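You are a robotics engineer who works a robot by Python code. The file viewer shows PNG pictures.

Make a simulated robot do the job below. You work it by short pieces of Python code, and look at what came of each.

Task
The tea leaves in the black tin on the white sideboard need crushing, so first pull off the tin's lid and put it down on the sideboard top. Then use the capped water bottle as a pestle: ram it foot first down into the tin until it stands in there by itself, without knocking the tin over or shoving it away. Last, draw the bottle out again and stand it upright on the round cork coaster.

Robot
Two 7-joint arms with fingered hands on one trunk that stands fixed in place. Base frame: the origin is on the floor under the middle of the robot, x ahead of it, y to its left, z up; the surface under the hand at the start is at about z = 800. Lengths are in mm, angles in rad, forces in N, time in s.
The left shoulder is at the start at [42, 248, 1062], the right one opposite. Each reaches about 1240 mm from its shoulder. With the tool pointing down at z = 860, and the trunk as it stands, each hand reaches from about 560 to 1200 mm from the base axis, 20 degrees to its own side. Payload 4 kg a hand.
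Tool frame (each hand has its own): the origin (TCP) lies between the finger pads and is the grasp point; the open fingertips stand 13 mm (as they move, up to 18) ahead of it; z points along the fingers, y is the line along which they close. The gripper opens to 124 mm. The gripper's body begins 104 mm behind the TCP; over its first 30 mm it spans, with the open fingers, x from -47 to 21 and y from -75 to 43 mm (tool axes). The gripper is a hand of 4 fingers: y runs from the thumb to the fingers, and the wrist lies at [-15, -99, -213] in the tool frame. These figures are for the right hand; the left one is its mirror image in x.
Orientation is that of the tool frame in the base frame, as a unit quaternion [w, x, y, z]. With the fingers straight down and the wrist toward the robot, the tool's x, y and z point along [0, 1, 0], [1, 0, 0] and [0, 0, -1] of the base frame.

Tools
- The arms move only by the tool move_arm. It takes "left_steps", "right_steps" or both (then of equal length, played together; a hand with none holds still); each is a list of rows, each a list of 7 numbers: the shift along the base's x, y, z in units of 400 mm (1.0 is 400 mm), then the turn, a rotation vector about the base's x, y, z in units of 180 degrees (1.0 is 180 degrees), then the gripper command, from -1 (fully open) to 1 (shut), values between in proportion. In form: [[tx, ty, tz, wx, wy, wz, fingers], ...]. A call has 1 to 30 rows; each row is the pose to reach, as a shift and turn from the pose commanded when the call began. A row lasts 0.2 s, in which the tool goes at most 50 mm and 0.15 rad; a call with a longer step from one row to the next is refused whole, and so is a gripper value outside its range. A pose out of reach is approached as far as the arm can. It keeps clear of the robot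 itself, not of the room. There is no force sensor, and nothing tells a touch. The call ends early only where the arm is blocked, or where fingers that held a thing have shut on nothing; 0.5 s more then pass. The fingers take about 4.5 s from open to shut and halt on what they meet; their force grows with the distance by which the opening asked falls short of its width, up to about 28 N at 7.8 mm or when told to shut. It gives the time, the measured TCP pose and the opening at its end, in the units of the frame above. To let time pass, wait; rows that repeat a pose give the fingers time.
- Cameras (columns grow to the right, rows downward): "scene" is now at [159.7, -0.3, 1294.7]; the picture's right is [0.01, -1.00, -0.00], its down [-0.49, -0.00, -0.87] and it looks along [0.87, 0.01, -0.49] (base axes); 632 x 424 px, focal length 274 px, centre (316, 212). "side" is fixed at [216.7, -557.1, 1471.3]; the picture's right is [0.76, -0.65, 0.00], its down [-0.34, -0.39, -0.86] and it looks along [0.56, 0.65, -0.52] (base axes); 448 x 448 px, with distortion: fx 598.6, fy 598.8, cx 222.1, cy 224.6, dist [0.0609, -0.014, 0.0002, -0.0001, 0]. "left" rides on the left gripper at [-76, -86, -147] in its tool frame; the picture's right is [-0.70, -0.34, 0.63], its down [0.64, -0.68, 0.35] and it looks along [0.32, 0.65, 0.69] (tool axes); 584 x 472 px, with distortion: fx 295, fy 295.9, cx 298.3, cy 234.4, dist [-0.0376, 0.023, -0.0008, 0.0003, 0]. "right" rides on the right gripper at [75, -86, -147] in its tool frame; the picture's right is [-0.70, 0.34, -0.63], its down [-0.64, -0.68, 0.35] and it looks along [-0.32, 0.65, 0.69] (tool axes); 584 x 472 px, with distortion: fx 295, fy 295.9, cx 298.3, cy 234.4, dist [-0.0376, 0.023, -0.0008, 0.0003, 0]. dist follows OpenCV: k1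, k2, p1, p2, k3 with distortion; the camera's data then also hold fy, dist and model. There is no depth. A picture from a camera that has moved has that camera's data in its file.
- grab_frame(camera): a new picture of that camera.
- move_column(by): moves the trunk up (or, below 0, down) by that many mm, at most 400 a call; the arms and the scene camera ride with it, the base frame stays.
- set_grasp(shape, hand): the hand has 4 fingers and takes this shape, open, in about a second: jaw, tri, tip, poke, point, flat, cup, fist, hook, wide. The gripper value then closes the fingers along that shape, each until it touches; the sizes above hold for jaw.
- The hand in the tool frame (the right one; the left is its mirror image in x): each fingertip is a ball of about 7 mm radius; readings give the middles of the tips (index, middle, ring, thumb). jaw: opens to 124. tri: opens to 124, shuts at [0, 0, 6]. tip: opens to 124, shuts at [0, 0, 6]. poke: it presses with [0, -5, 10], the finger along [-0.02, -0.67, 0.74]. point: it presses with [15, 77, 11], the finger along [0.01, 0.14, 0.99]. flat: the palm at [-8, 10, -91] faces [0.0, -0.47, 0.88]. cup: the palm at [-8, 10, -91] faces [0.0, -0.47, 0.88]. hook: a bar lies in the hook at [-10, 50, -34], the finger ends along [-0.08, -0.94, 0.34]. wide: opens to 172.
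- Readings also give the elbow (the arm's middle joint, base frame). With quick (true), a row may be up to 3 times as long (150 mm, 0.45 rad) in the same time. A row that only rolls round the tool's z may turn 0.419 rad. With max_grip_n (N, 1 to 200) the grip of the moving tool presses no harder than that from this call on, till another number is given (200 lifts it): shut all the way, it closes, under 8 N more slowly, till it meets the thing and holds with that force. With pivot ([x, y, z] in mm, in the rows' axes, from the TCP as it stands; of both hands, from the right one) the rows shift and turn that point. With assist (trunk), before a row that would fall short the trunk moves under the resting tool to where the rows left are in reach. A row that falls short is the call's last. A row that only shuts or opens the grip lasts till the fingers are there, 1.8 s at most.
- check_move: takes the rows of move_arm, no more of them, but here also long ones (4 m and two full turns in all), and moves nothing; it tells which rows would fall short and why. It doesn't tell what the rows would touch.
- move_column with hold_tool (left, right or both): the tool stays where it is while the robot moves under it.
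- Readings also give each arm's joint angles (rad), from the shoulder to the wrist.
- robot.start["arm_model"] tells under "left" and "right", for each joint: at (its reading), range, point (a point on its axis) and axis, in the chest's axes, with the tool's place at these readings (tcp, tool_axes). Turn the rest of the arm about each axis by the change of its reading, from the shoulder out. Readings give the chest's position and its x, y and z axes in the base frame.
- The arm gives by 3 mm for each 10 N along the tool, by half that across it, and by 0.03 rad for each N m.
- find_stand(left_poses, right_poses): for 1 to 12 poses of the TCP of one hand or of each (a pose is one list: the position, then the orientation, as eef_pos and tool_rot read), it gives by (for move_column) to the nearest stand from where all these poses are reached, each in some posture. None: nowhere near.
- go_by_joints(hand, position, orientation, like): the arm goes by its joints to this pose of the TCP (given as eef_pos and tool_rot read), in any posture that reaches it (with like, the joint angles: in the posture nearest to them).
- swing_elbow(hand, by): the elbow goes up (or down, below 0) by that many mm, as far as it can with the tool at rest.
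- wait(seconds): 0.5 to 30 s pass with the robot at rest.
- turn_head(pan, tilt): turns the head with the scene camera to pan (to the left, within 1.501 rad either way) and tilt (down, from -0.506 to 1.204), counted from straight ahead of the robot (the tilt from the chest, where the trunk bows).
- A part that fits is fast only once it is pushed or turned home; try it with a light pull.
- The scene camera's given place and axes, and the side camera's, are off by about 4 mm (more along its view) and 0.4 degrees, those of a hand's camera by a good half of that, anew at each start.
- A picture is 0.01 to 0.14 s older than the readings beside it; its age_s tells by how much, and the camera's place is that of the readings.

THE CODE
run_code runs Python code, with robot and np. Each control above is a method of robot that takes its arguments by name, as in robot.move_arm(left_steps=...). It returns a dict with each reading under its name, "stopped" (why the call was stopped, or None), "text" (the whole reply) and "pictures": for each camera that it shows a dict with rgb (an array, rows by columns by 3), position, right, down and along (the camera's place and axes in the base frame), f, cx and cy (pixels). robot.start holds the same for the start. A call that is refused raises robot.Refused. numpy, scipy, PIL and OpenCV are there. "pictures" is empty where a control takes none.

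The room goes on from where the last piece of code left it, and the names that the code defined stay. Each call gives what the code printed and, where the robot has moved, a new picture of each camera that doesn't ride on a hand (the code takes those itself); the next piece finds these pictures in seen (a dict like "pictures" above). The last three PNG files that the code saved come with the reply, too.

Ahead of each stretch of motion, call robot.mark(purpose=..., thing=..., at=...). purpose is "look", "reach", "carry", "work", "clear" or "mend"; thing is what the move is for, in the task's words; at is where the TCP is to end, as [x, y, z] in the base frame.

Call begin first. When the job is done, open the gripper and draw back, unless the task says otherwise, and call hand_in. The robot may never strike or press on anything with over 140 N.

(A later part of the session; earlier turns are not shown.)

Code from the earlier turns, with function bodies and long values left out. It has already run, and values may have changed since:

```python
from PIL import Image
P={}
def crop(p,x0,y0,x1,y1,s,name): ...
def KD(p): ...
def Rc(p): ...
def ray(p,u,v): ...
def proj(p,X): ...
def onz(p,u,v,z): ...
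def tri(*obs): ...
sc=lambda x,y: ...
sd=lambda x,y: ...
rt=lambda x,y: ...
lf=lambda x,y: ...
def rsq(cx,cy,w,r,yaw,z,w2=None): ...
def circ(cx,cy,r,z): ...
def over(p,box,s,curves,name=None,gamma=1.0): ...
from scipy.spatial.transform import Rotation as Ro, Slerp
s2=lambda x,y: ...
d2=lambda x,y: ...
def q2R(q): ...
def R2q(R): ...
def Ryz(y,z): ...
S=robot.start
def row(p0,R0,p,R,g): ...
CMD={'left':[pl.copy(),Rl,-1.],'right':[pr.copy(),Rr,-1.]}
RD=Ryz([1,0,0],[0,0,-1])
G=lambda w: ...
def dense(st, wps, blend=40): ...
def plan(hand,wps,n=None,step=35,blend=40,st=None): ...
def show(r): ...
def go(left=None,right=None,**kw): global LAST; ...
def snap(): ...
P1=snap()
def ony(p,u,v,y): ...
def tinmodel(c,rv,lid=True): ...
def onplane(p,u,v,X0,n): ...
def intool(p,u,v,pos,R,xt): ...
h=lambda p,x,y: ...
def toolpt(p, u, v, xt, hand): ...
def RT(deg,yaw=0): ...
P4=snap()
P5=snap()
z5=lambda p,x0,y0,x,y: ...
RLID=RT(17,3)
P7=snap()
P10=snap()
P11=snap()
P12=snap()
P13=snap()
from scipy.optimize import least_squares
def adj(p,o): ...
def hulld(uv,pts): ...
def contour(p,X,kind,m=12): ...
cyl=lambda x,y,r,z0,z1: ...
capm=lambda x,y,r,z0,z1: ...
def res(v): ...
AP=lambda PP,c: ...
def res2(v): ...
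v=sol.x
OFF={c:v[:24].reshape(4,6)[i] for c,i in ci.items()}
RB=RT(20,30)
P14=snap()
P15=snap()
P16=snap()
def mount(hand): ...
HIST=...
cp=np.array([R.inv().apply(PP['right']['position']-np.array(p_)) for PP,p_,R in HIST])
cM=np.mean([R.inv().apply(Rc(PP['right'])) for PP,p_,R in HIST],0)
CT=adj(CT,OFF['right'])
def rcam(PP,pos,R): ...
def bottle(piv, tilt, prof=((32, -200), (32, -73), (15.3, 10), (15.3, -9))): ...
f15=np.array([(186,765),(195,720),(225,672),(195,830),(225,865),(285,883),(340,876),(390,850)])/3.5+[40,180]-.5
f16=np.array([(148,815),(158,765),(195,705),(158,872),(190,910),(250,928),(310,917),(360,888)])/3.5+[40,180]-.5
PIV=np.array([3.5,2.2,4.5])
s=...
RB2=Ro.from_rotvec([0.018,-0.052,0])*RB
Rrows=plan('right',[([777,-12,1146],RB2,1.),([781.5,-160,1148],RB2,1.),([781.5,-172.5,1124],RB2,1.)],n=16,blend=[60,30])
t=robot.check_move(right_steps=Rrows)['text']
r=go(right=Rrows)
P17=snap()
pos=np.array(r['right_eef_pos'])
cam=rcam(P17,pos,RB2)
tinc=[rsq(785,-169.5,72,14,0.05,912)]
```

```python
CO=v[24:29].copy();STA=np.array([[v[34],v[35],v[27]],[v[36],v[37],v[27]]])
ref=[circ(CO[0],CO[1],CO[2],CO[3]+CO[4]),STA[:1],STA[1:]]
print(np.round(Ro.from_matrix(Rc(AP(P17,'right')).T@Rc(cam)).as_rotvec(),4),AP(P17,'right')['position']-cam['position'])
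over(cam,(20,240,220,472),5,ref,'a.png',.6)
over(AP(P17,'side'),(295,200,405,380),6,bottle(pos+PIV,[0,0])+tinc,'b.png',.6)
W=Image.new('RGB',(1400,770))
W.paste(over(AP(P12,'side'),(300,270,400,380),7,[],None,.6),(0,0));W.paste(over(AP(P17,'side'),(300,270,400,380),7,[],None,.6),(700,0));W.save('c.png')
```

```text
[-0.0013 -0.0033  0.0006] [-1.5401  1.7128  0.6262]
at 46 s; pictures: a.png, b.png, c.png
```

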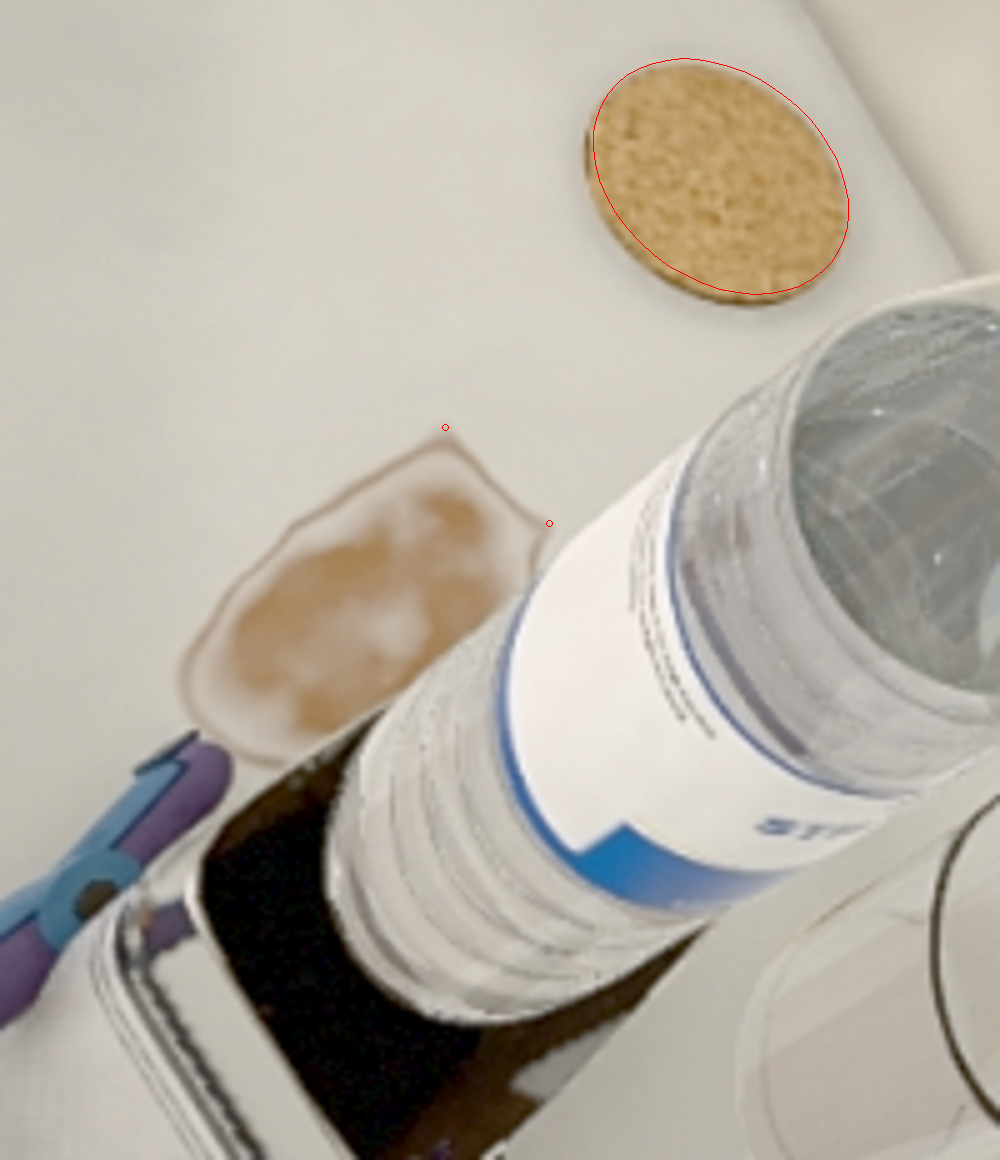

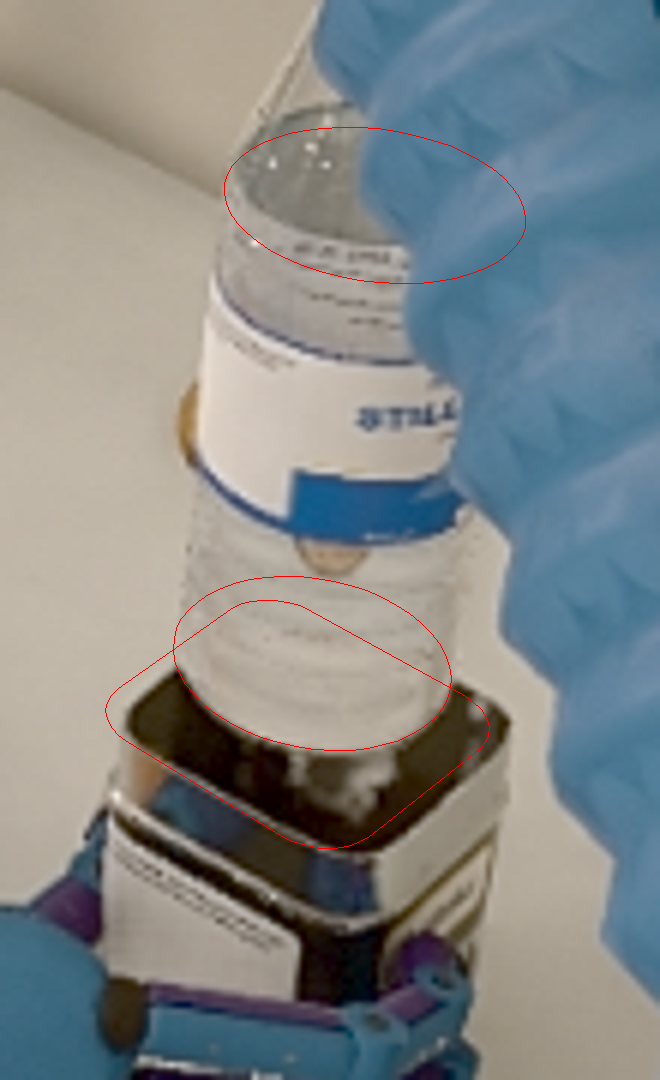

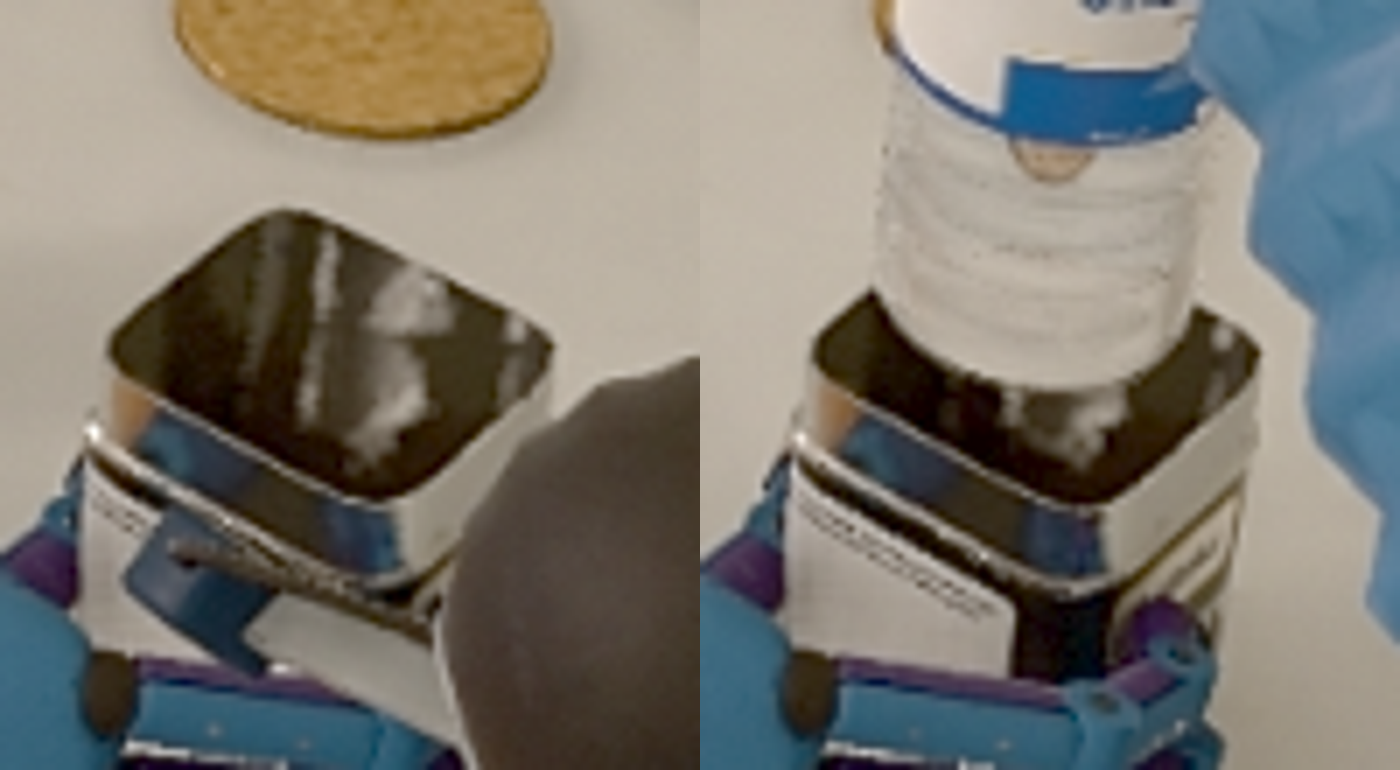

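```python
rr=np.array([(378,712),(300,764),(230,820),(200,880),(215,935),(280,1045),(345,1150),(690,945),(600,1048),(500,1150)])/5+[20,240]-.5
rs=(np.array([(872,290),(835,322),(812,355),(850,392),(950,448),(1050,497),(1090,503),(1150,470),(1220,410),(1260,355),(1230,323),(1200,305)])-[700,0])/7+[300,270]-.5
fr=np.array([(325,870),(340,790),(378,715),(335,935),(380,990),(440,1020),(500,1024),(570,1000)])/5+[20,240]-.5
fs=(np.array([(875,290),(900,335),(960,372),(1050,393),(1130,378),(1175,345),(1190,305)])-[700,0])/7+[300,270]-.5
sdc=AP(P17,'side')
s=least_squares(lambda t:np.r_[hulld(proj(cam,rsq(*t)),rr),hulld(proj(sdc,rsq(*t)),rs),(t[5]-912)/1],[786,-175,71,13,.05,912],x_scale=[1,1,1,1,.02,1]);rim=s.x;print('rim',rim,s.fun.round(1))
s=least_squares(lambda t:np.r_[hulld(proj(cam,cyl(t[0],t[1],t[2],t[3],t[3]+60)),fr),hulld(proj(sdc,cyl(t[0],t[1],t[2],t[3],t[3]+60)),fs),(t[3]-929)/1.5],[786,-171,32,929]);foot=s.x;print('foot',foot,s.fun.round(1),pos+PIV)
for nm,c_,a,b in (('right',cam,rr,fr),('side',sdc,rs,fs)):
    s1=least_squares(lambda t:hulld(proj(c_,rsq(t[0],t[1],*rim[2:])),a),rim[:2]).x
    s2_=least_squares(lambda t:hulld(proj(c_,cyl(t[0],t[1],foot[2],foot[3],foot[3]+60)),b),foot[:2]).x
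    print(nm,s1,s2_,s1-s2_)
mdl=[rsq(*rim),rsq(rim[0],rim[1],75,15,rim[4],802),circ(*foot),circ(foot[0],foot[1],32.3,foot[3]+55),circ(foot[0],foot[1],32.3,foot[3]+98)]
over(AP(P17,'left'),(60,180,450,472),3,mdl,'a.png',.7)
over(AP(P17,'scene'),(340,110,440,260),7,mdl,'b.png',.7)
over(sdc,(295,200,405,400),6,mdl,'c.png',.6)
```

```text
rim [ 784.5257 -176.8893   71.9386   15.4155    0.0985  914.5197] [-0.3 -0.5 -0.6  0.2 -0.5  0.3  0.6 -0.6  0.9  1.   0.6  0.3  1.  -0.4
 -0.4 -0.9 -0.8 -1.3 -1.   0.1  0.2  0.4  2.5]
foot [ 785.2935 -172.247    30.8099  928.8034] [-0.5 -0.7  0.5  0.4 -0.3 -0.1  0.2  0.1  0.5  0.6  0.3  0.3 -0.2 -0.3
 -0.  -0.1] [ 785.7 -170.9 1130.1]
right [ 784.4216 -177.3169] [ 785.3929 -172.3506] [-0.9713 -4.9663]
side [ 785.1365 -175.4504] [ 784.538  -172.1207] [ 0.5984 -3.3297]
at 46 s; pictures: a.png, b.png, c.png
```

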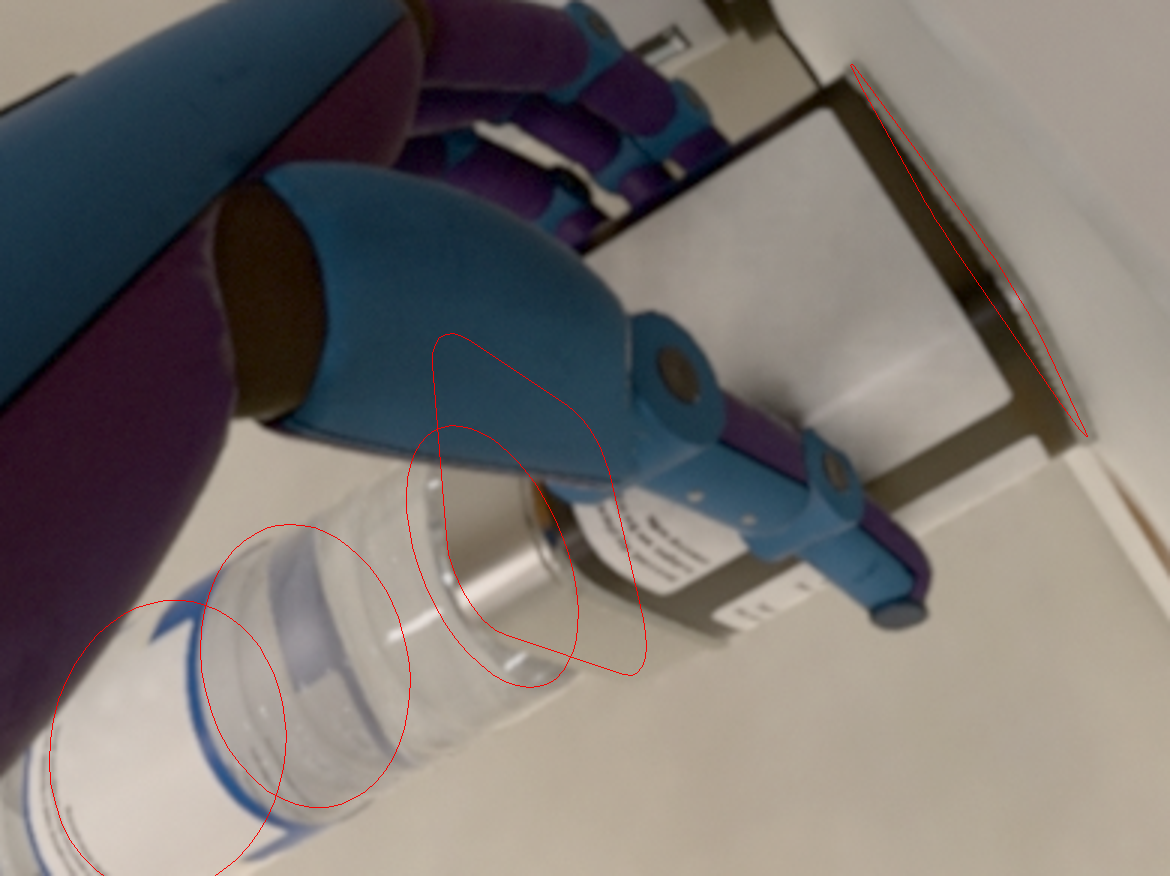

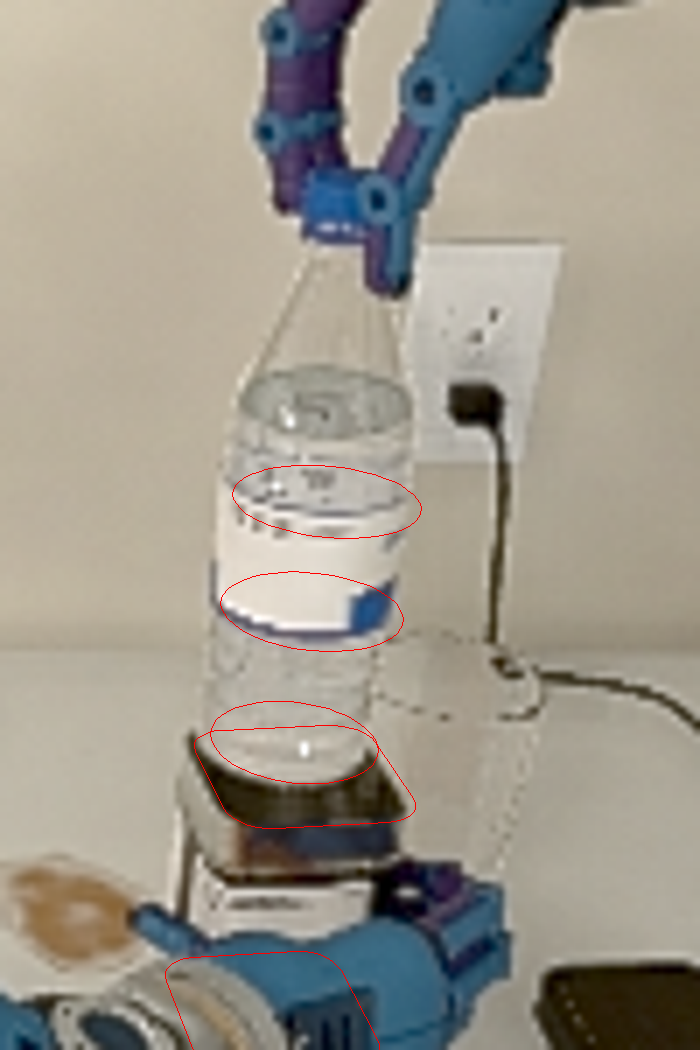

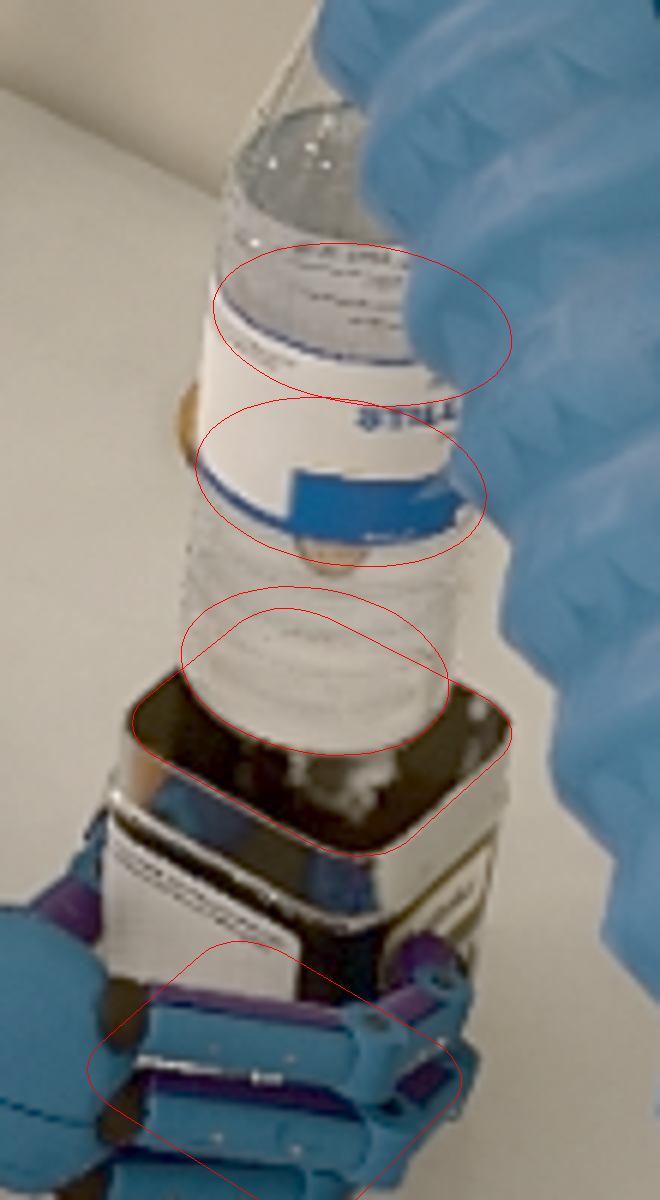

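```python
fr_=[robot.grab_frame(camera='right')['pictures']['right']['rgb'].astype(float) for i in range(6)]
q=dict(cam);q['rgb']=np.clip(np.mean(fr_,0)*4,0,255)
over(q,(40,370,190,472),8,[],'a.png',.6)
over(q,(40,370,190,472),8,[rsq(*rim[:5],z) for z in (914,860,830,804)],'b.png',.6)
q=AP(P12,'side');q['rgb']=np.clip((P12['side']['rgb'].astype(float)+P11['side']['rgb'])*1.5,0,255)
over(q,(305,290,390,355),12,[rsq(*rim[:5],z) for z in (860,)],'c.png',.6)
```

```text
at 46 s; pictures: a.png, b.png, c.png
```

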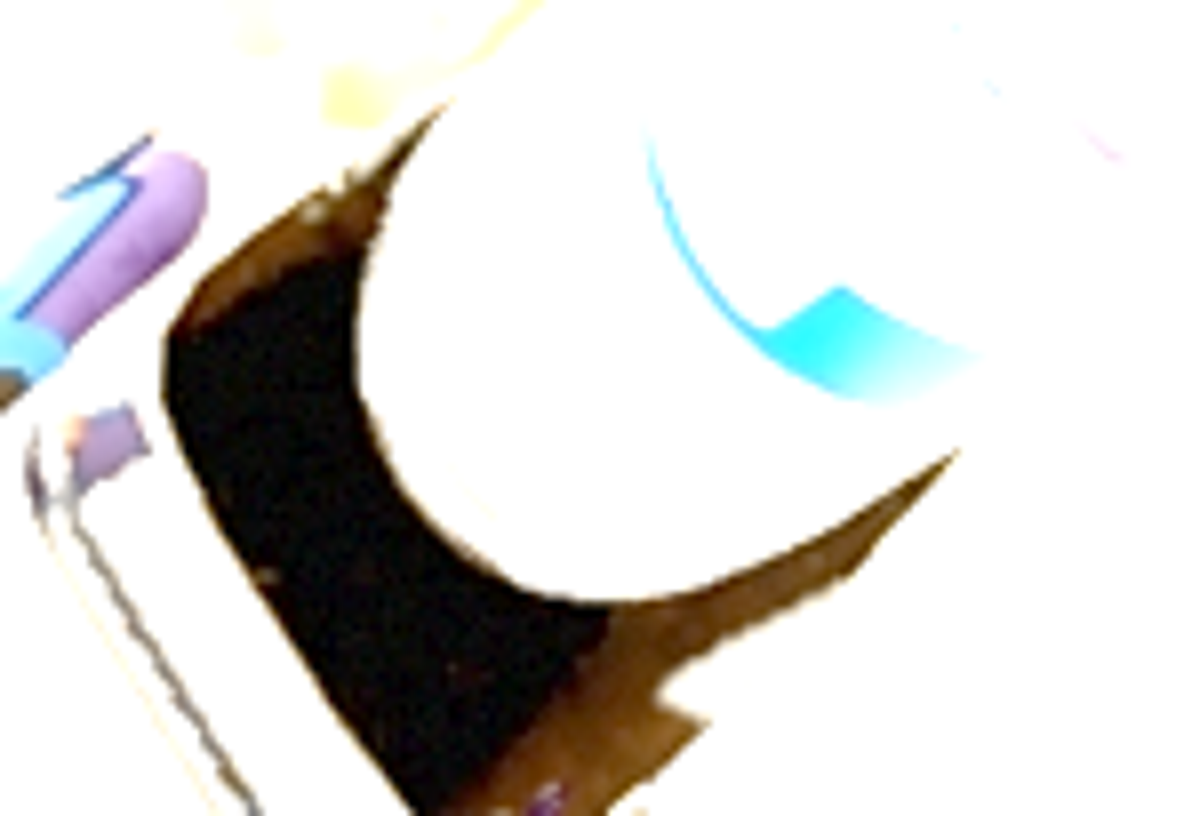

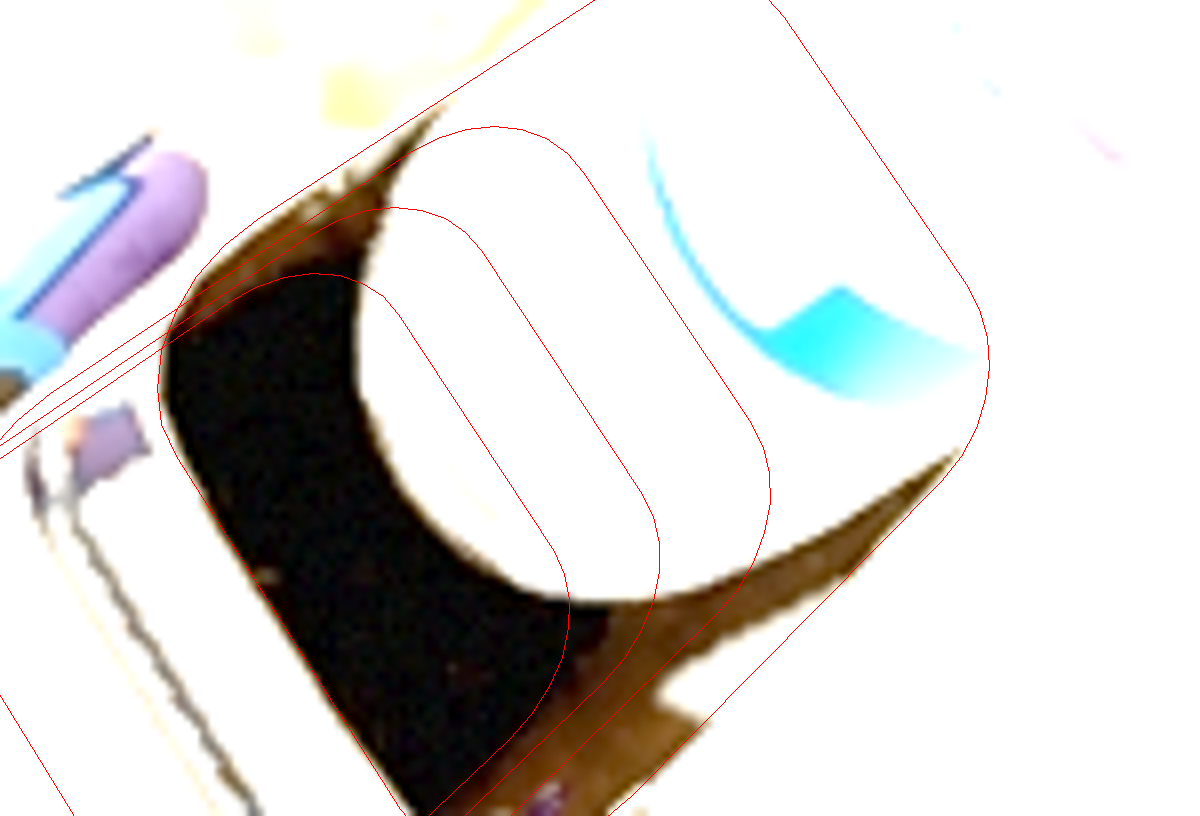

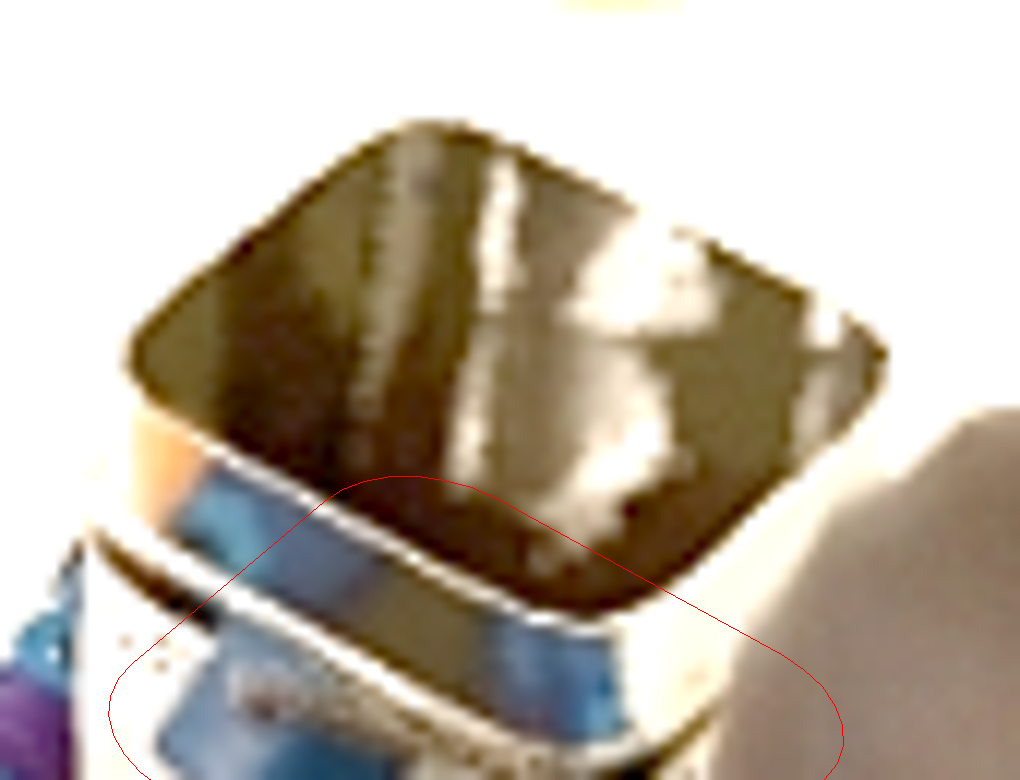

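```python
robot.mark(purpose='work',thing="water bottle into the tin",at=[781,-177,1005])
r=go(right=[[x/400,y/400,z/400,0,0,0,1.] for x,y,z in [(-.2,-2.5,-1),(-.4,-4.5,-3),(-.4,-4.5,-7),(-.4,-4.5,-12),(-.4,-4.5,-18),(-.4,-4.5,-24)]])
P18=snap()
pos=np.array(r['right_eef_pos']);cam=rcam(P18,pos,RB2)
over(cam,(20,180,380,472),3.3,bottle(pos+PIV,[0,0]),'a.png',.7)
over(AP(P18,'left'),(60,180,450,472),3,[],'b.png',.7)
over(AP(P18,'side'),(295,200,405,400),6,[],'c.png',.6)
```

```text
t 47.6 stopped None
left [772.6, -167.0, 848.6] cmd [ 773.  -167.5  847. ] roterr [-0.     0.004 -0.003] w 86.2 
  tips [[-8.2, 49.3, 4.7], [9.0, 48.9, 3.7], [25.8, 48.4, -0.6], [1.0, -42.7, 7.2]] 
  q [1.74, 0.354, -1.866, 1.943, -0.045, -0.909, 0.351] elbow [540.9, 394.5, 1059.9]
right [780.5, -177.3, 1101.2] cmd [ 781.1 -177.  1100. ] roterr [-0.001 -0.001  0.004] w 27.3 
  tips [[8.8, 23.9, 4.9], [-10.2, 24.6, 6.4], [-25.7, -6.4, -79.8], [-0.2, -16.6, 8.5]] 
  q [1.506, 0.831, -0.853, 1.955, -2.03, 1.215, -2.651] elbow [409.3, -615.6, 1001.5]
at 48 s; pictures: scene, side, a.png, b.png, c.png
```

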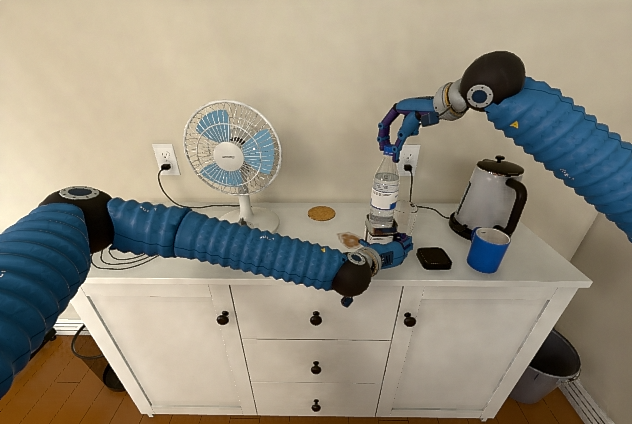

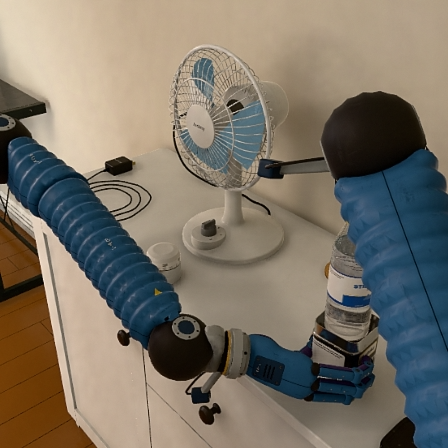

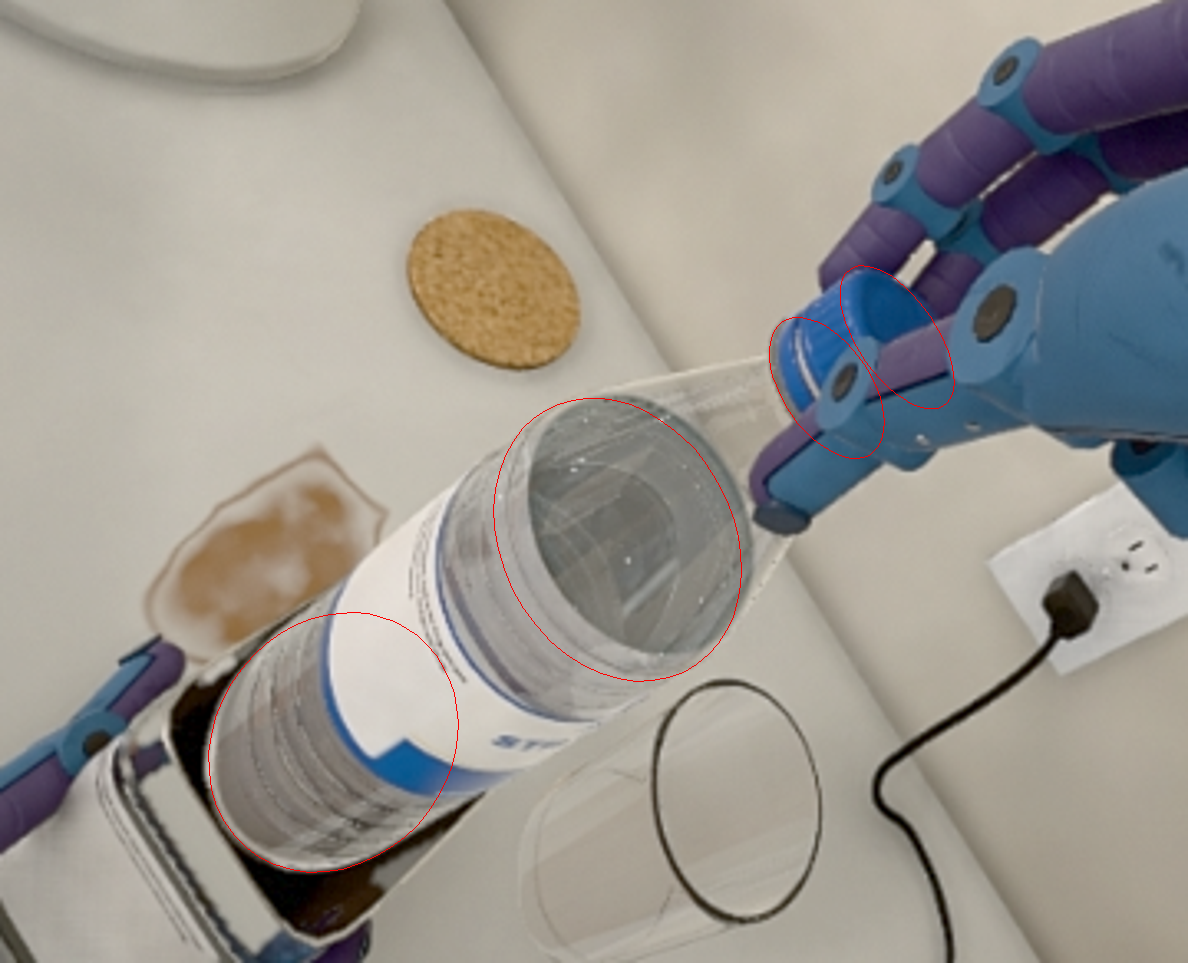

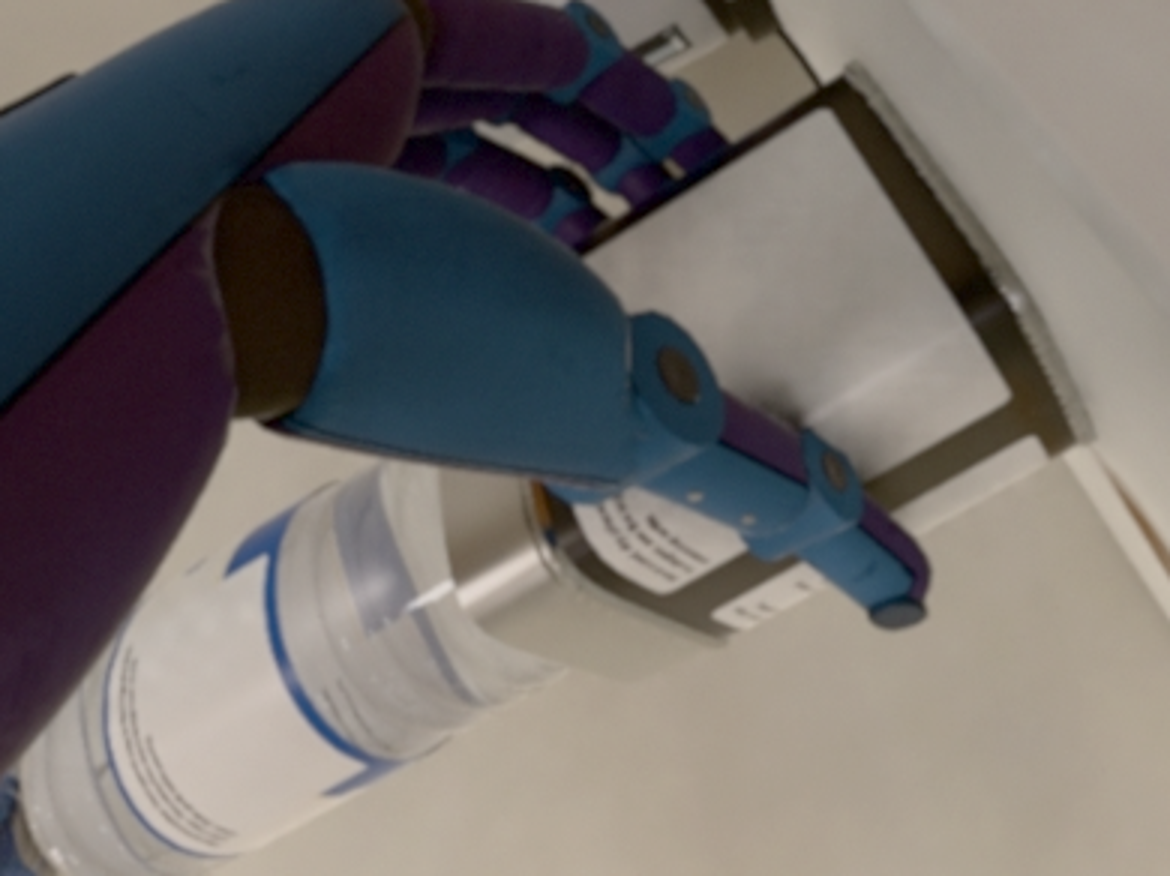

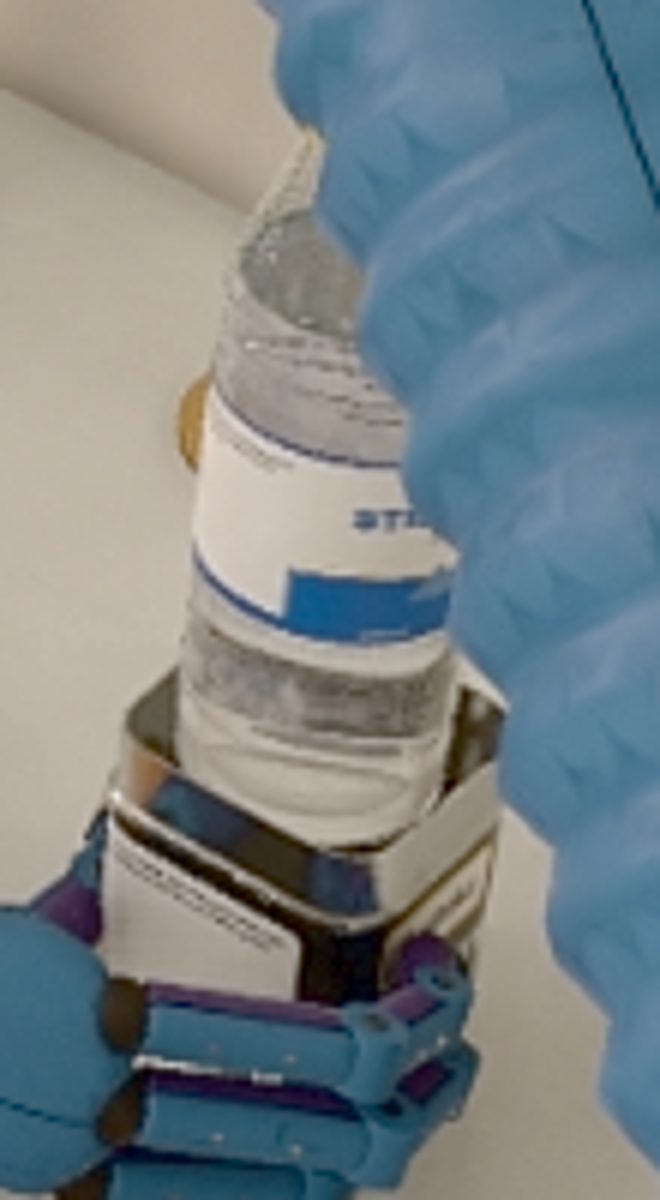

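```python
r=go(right=[[0,(z/-89)*1./400,z/400,0,0,0,1.] for z in (-8,-24,-44,-62,-76,-84,-89)])
P19=snap()
pos=np.array(r['right_eef_pos']);cam=rcam(P19,pos,RB2)
over(cam,(20,180,380,472),3.3,bottle(pos+PIV,[0,0]),'a.png',.7)
over(AP(P19,'left'),(60,180,450,472),3,[],'b.png',.7)
```

```text
t 49.3 stopped None
left [772.6, -166.8, 848.8] cmd [ 773.  -167.5  847. ] roterr [ 0.004  0.006 -0.002] w 86.2 
  tips [[-8.2, 49.3, 4.7], [9.0, 48.9, 3.7], [25.8, 48.4, -0.6], [0.2, -42.4, 7.3]] 
  q [1.74, 0.354, -1.868, 1.941, -0.044, -0.908, 0.349] elbow [542.6, 394.2, 1059.4]
right [780.9, -175.0, 1013.7] cmd [ 781.1 -176.  1011. ] roterr [-0.001 -0.003  0.001] w 27.4 
  tips [[8.8, 23.9, 4.9], [-10.2, 24.6, 6.4], [-25.7, -6.4, -79.8], [0.2, -16.2, 7.9]] 
  q [1.381, 0.871, -0.885, 2.011, -2.128, 1.11, -2.623] elbow [382.8, -626.5, 961.7]
at 50 s; pictures: scene, side, a.png, b.png
```

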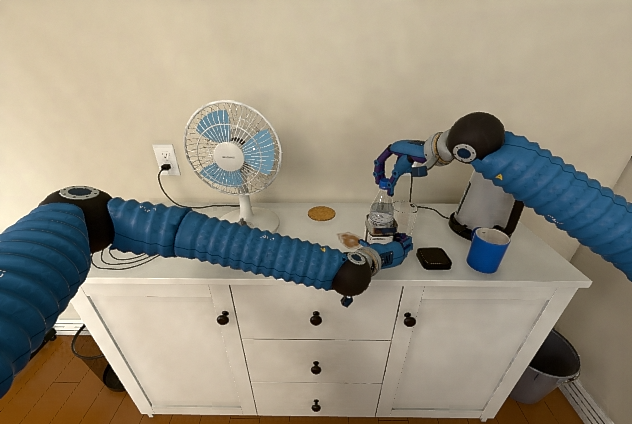

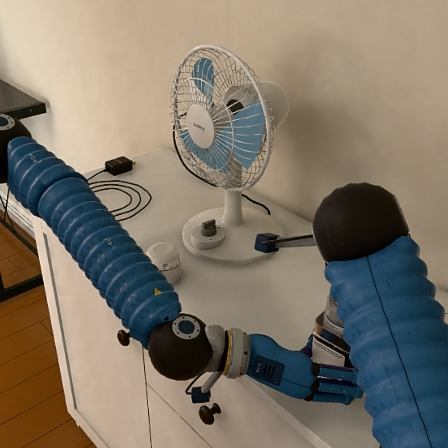

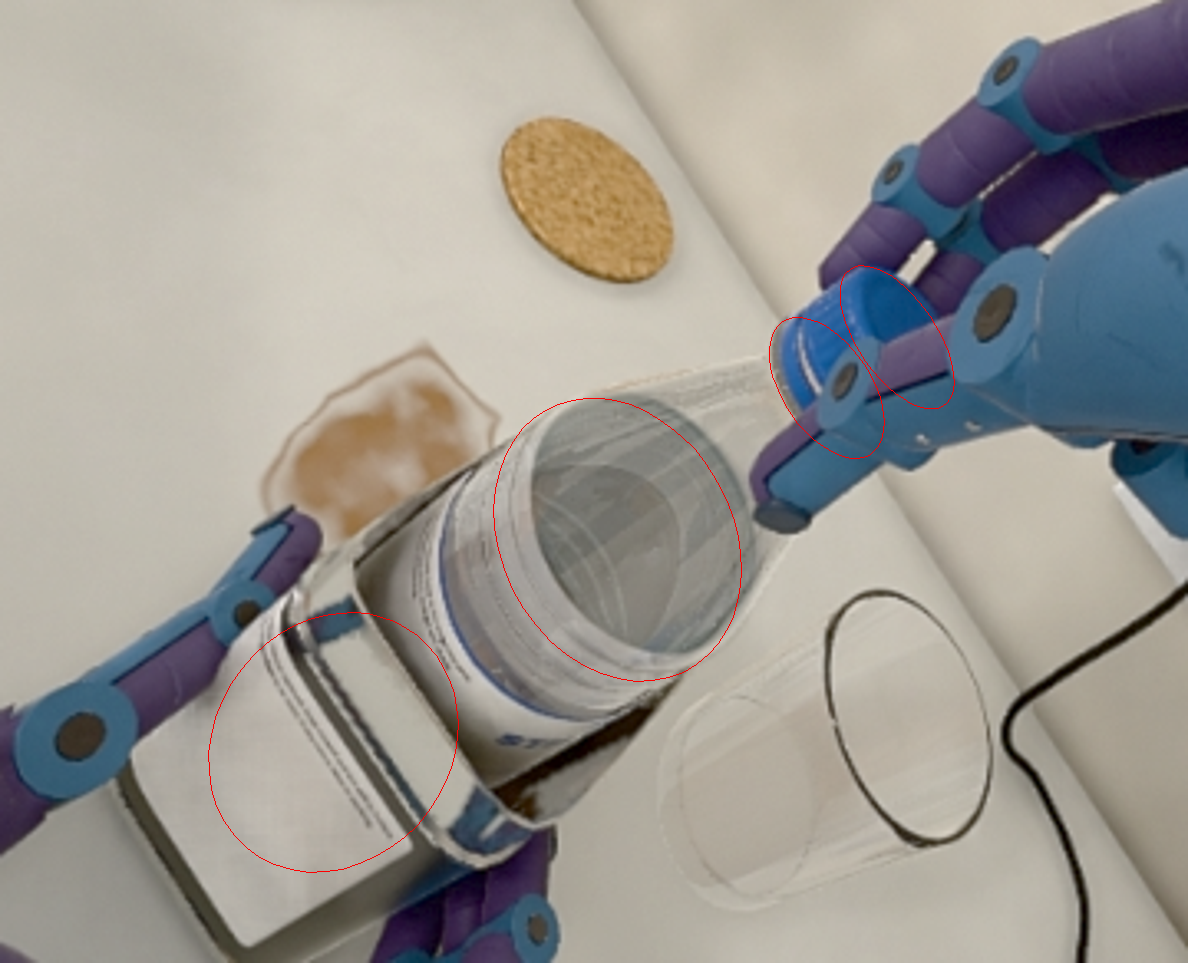

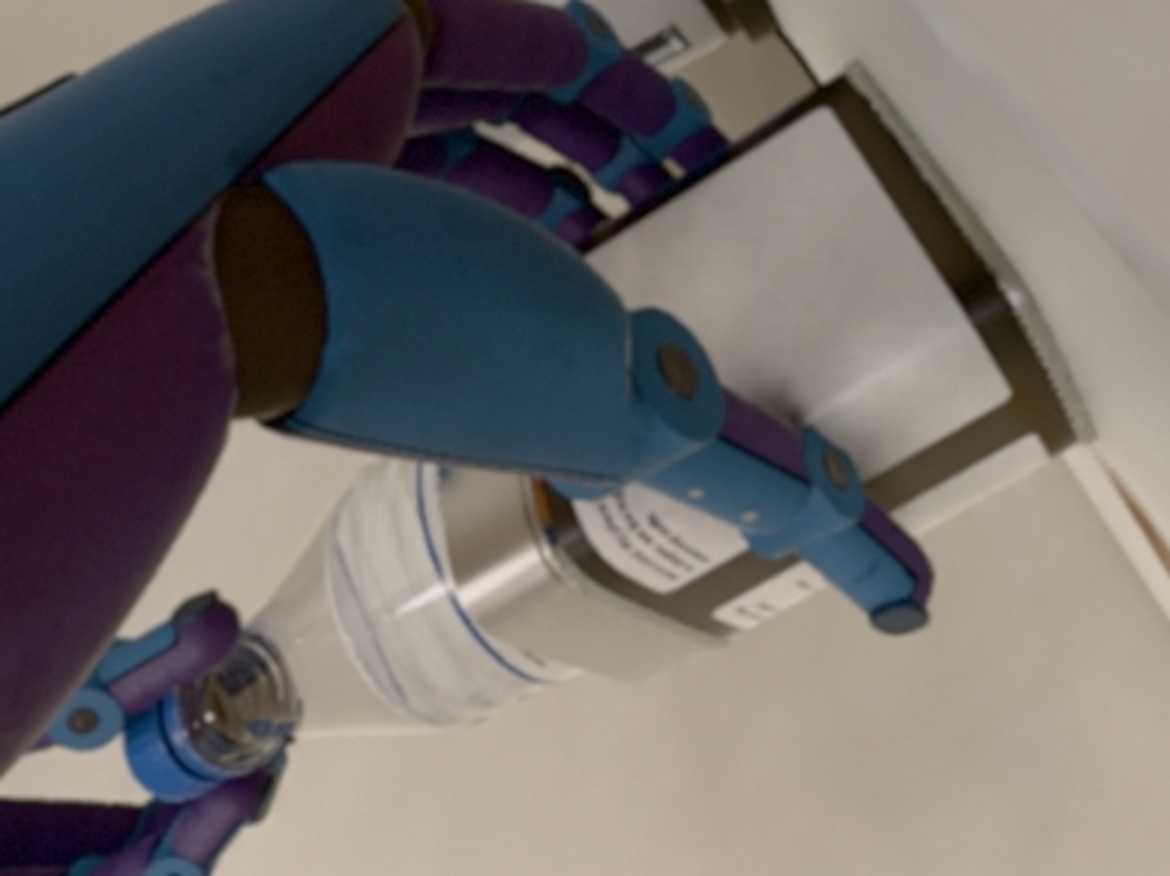

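```python
r=go(right=[[0,0,z/400,0,0,0,1.] for z in (-3.5,-7)])
P20=snap()
pos=np.array(r['right_eef_pos']);cam=rcam(P20,pos,RB2)
over(cam,(20,180,380,472),3.3,bottle(pos+PIV,[0,0]),'a.png',.7)
over(AP(P20,'left'),(60,180,450,472),3,[],'b.png',.7)
```

```text
t 54.7 stopped None
left [771.9, -167.0, 849.2] cmd [ 773.  -167.5  847. ] roterr [ 0.001  0.005 -0.002] w 86.4 
  tips [[-7.9, 50.2, 4.2], [9.2, 50.4, 4.5], [25.4, 49.9, -1.2], [0.1, -40.9, 7.9]] 
  q [1.74, 0.353, -1.868, 1.939, -0.044, -0.908, 0.349] elbow [542.6, 394.2, 1059.4]
right [780.1, -176.5, 1011.8] cmd [ 781.1 -176.  1004. ] roterr [-0.002 -0.007  0.001] w 27.4 
  tips [[8.8, 23.9, 4.9], [-10.2, 24.6, 6.4], [-25.7, -6.4, -79.8], [0.2, -16.2, 7.9]] 
  q [1.372, 0.874, -0.887, 2.012, -2.135, 1.101, -2.623] elbow [383.4, -629.2, 958.9]
at 55 s; pictures: scene, side, a.png, b.png
```

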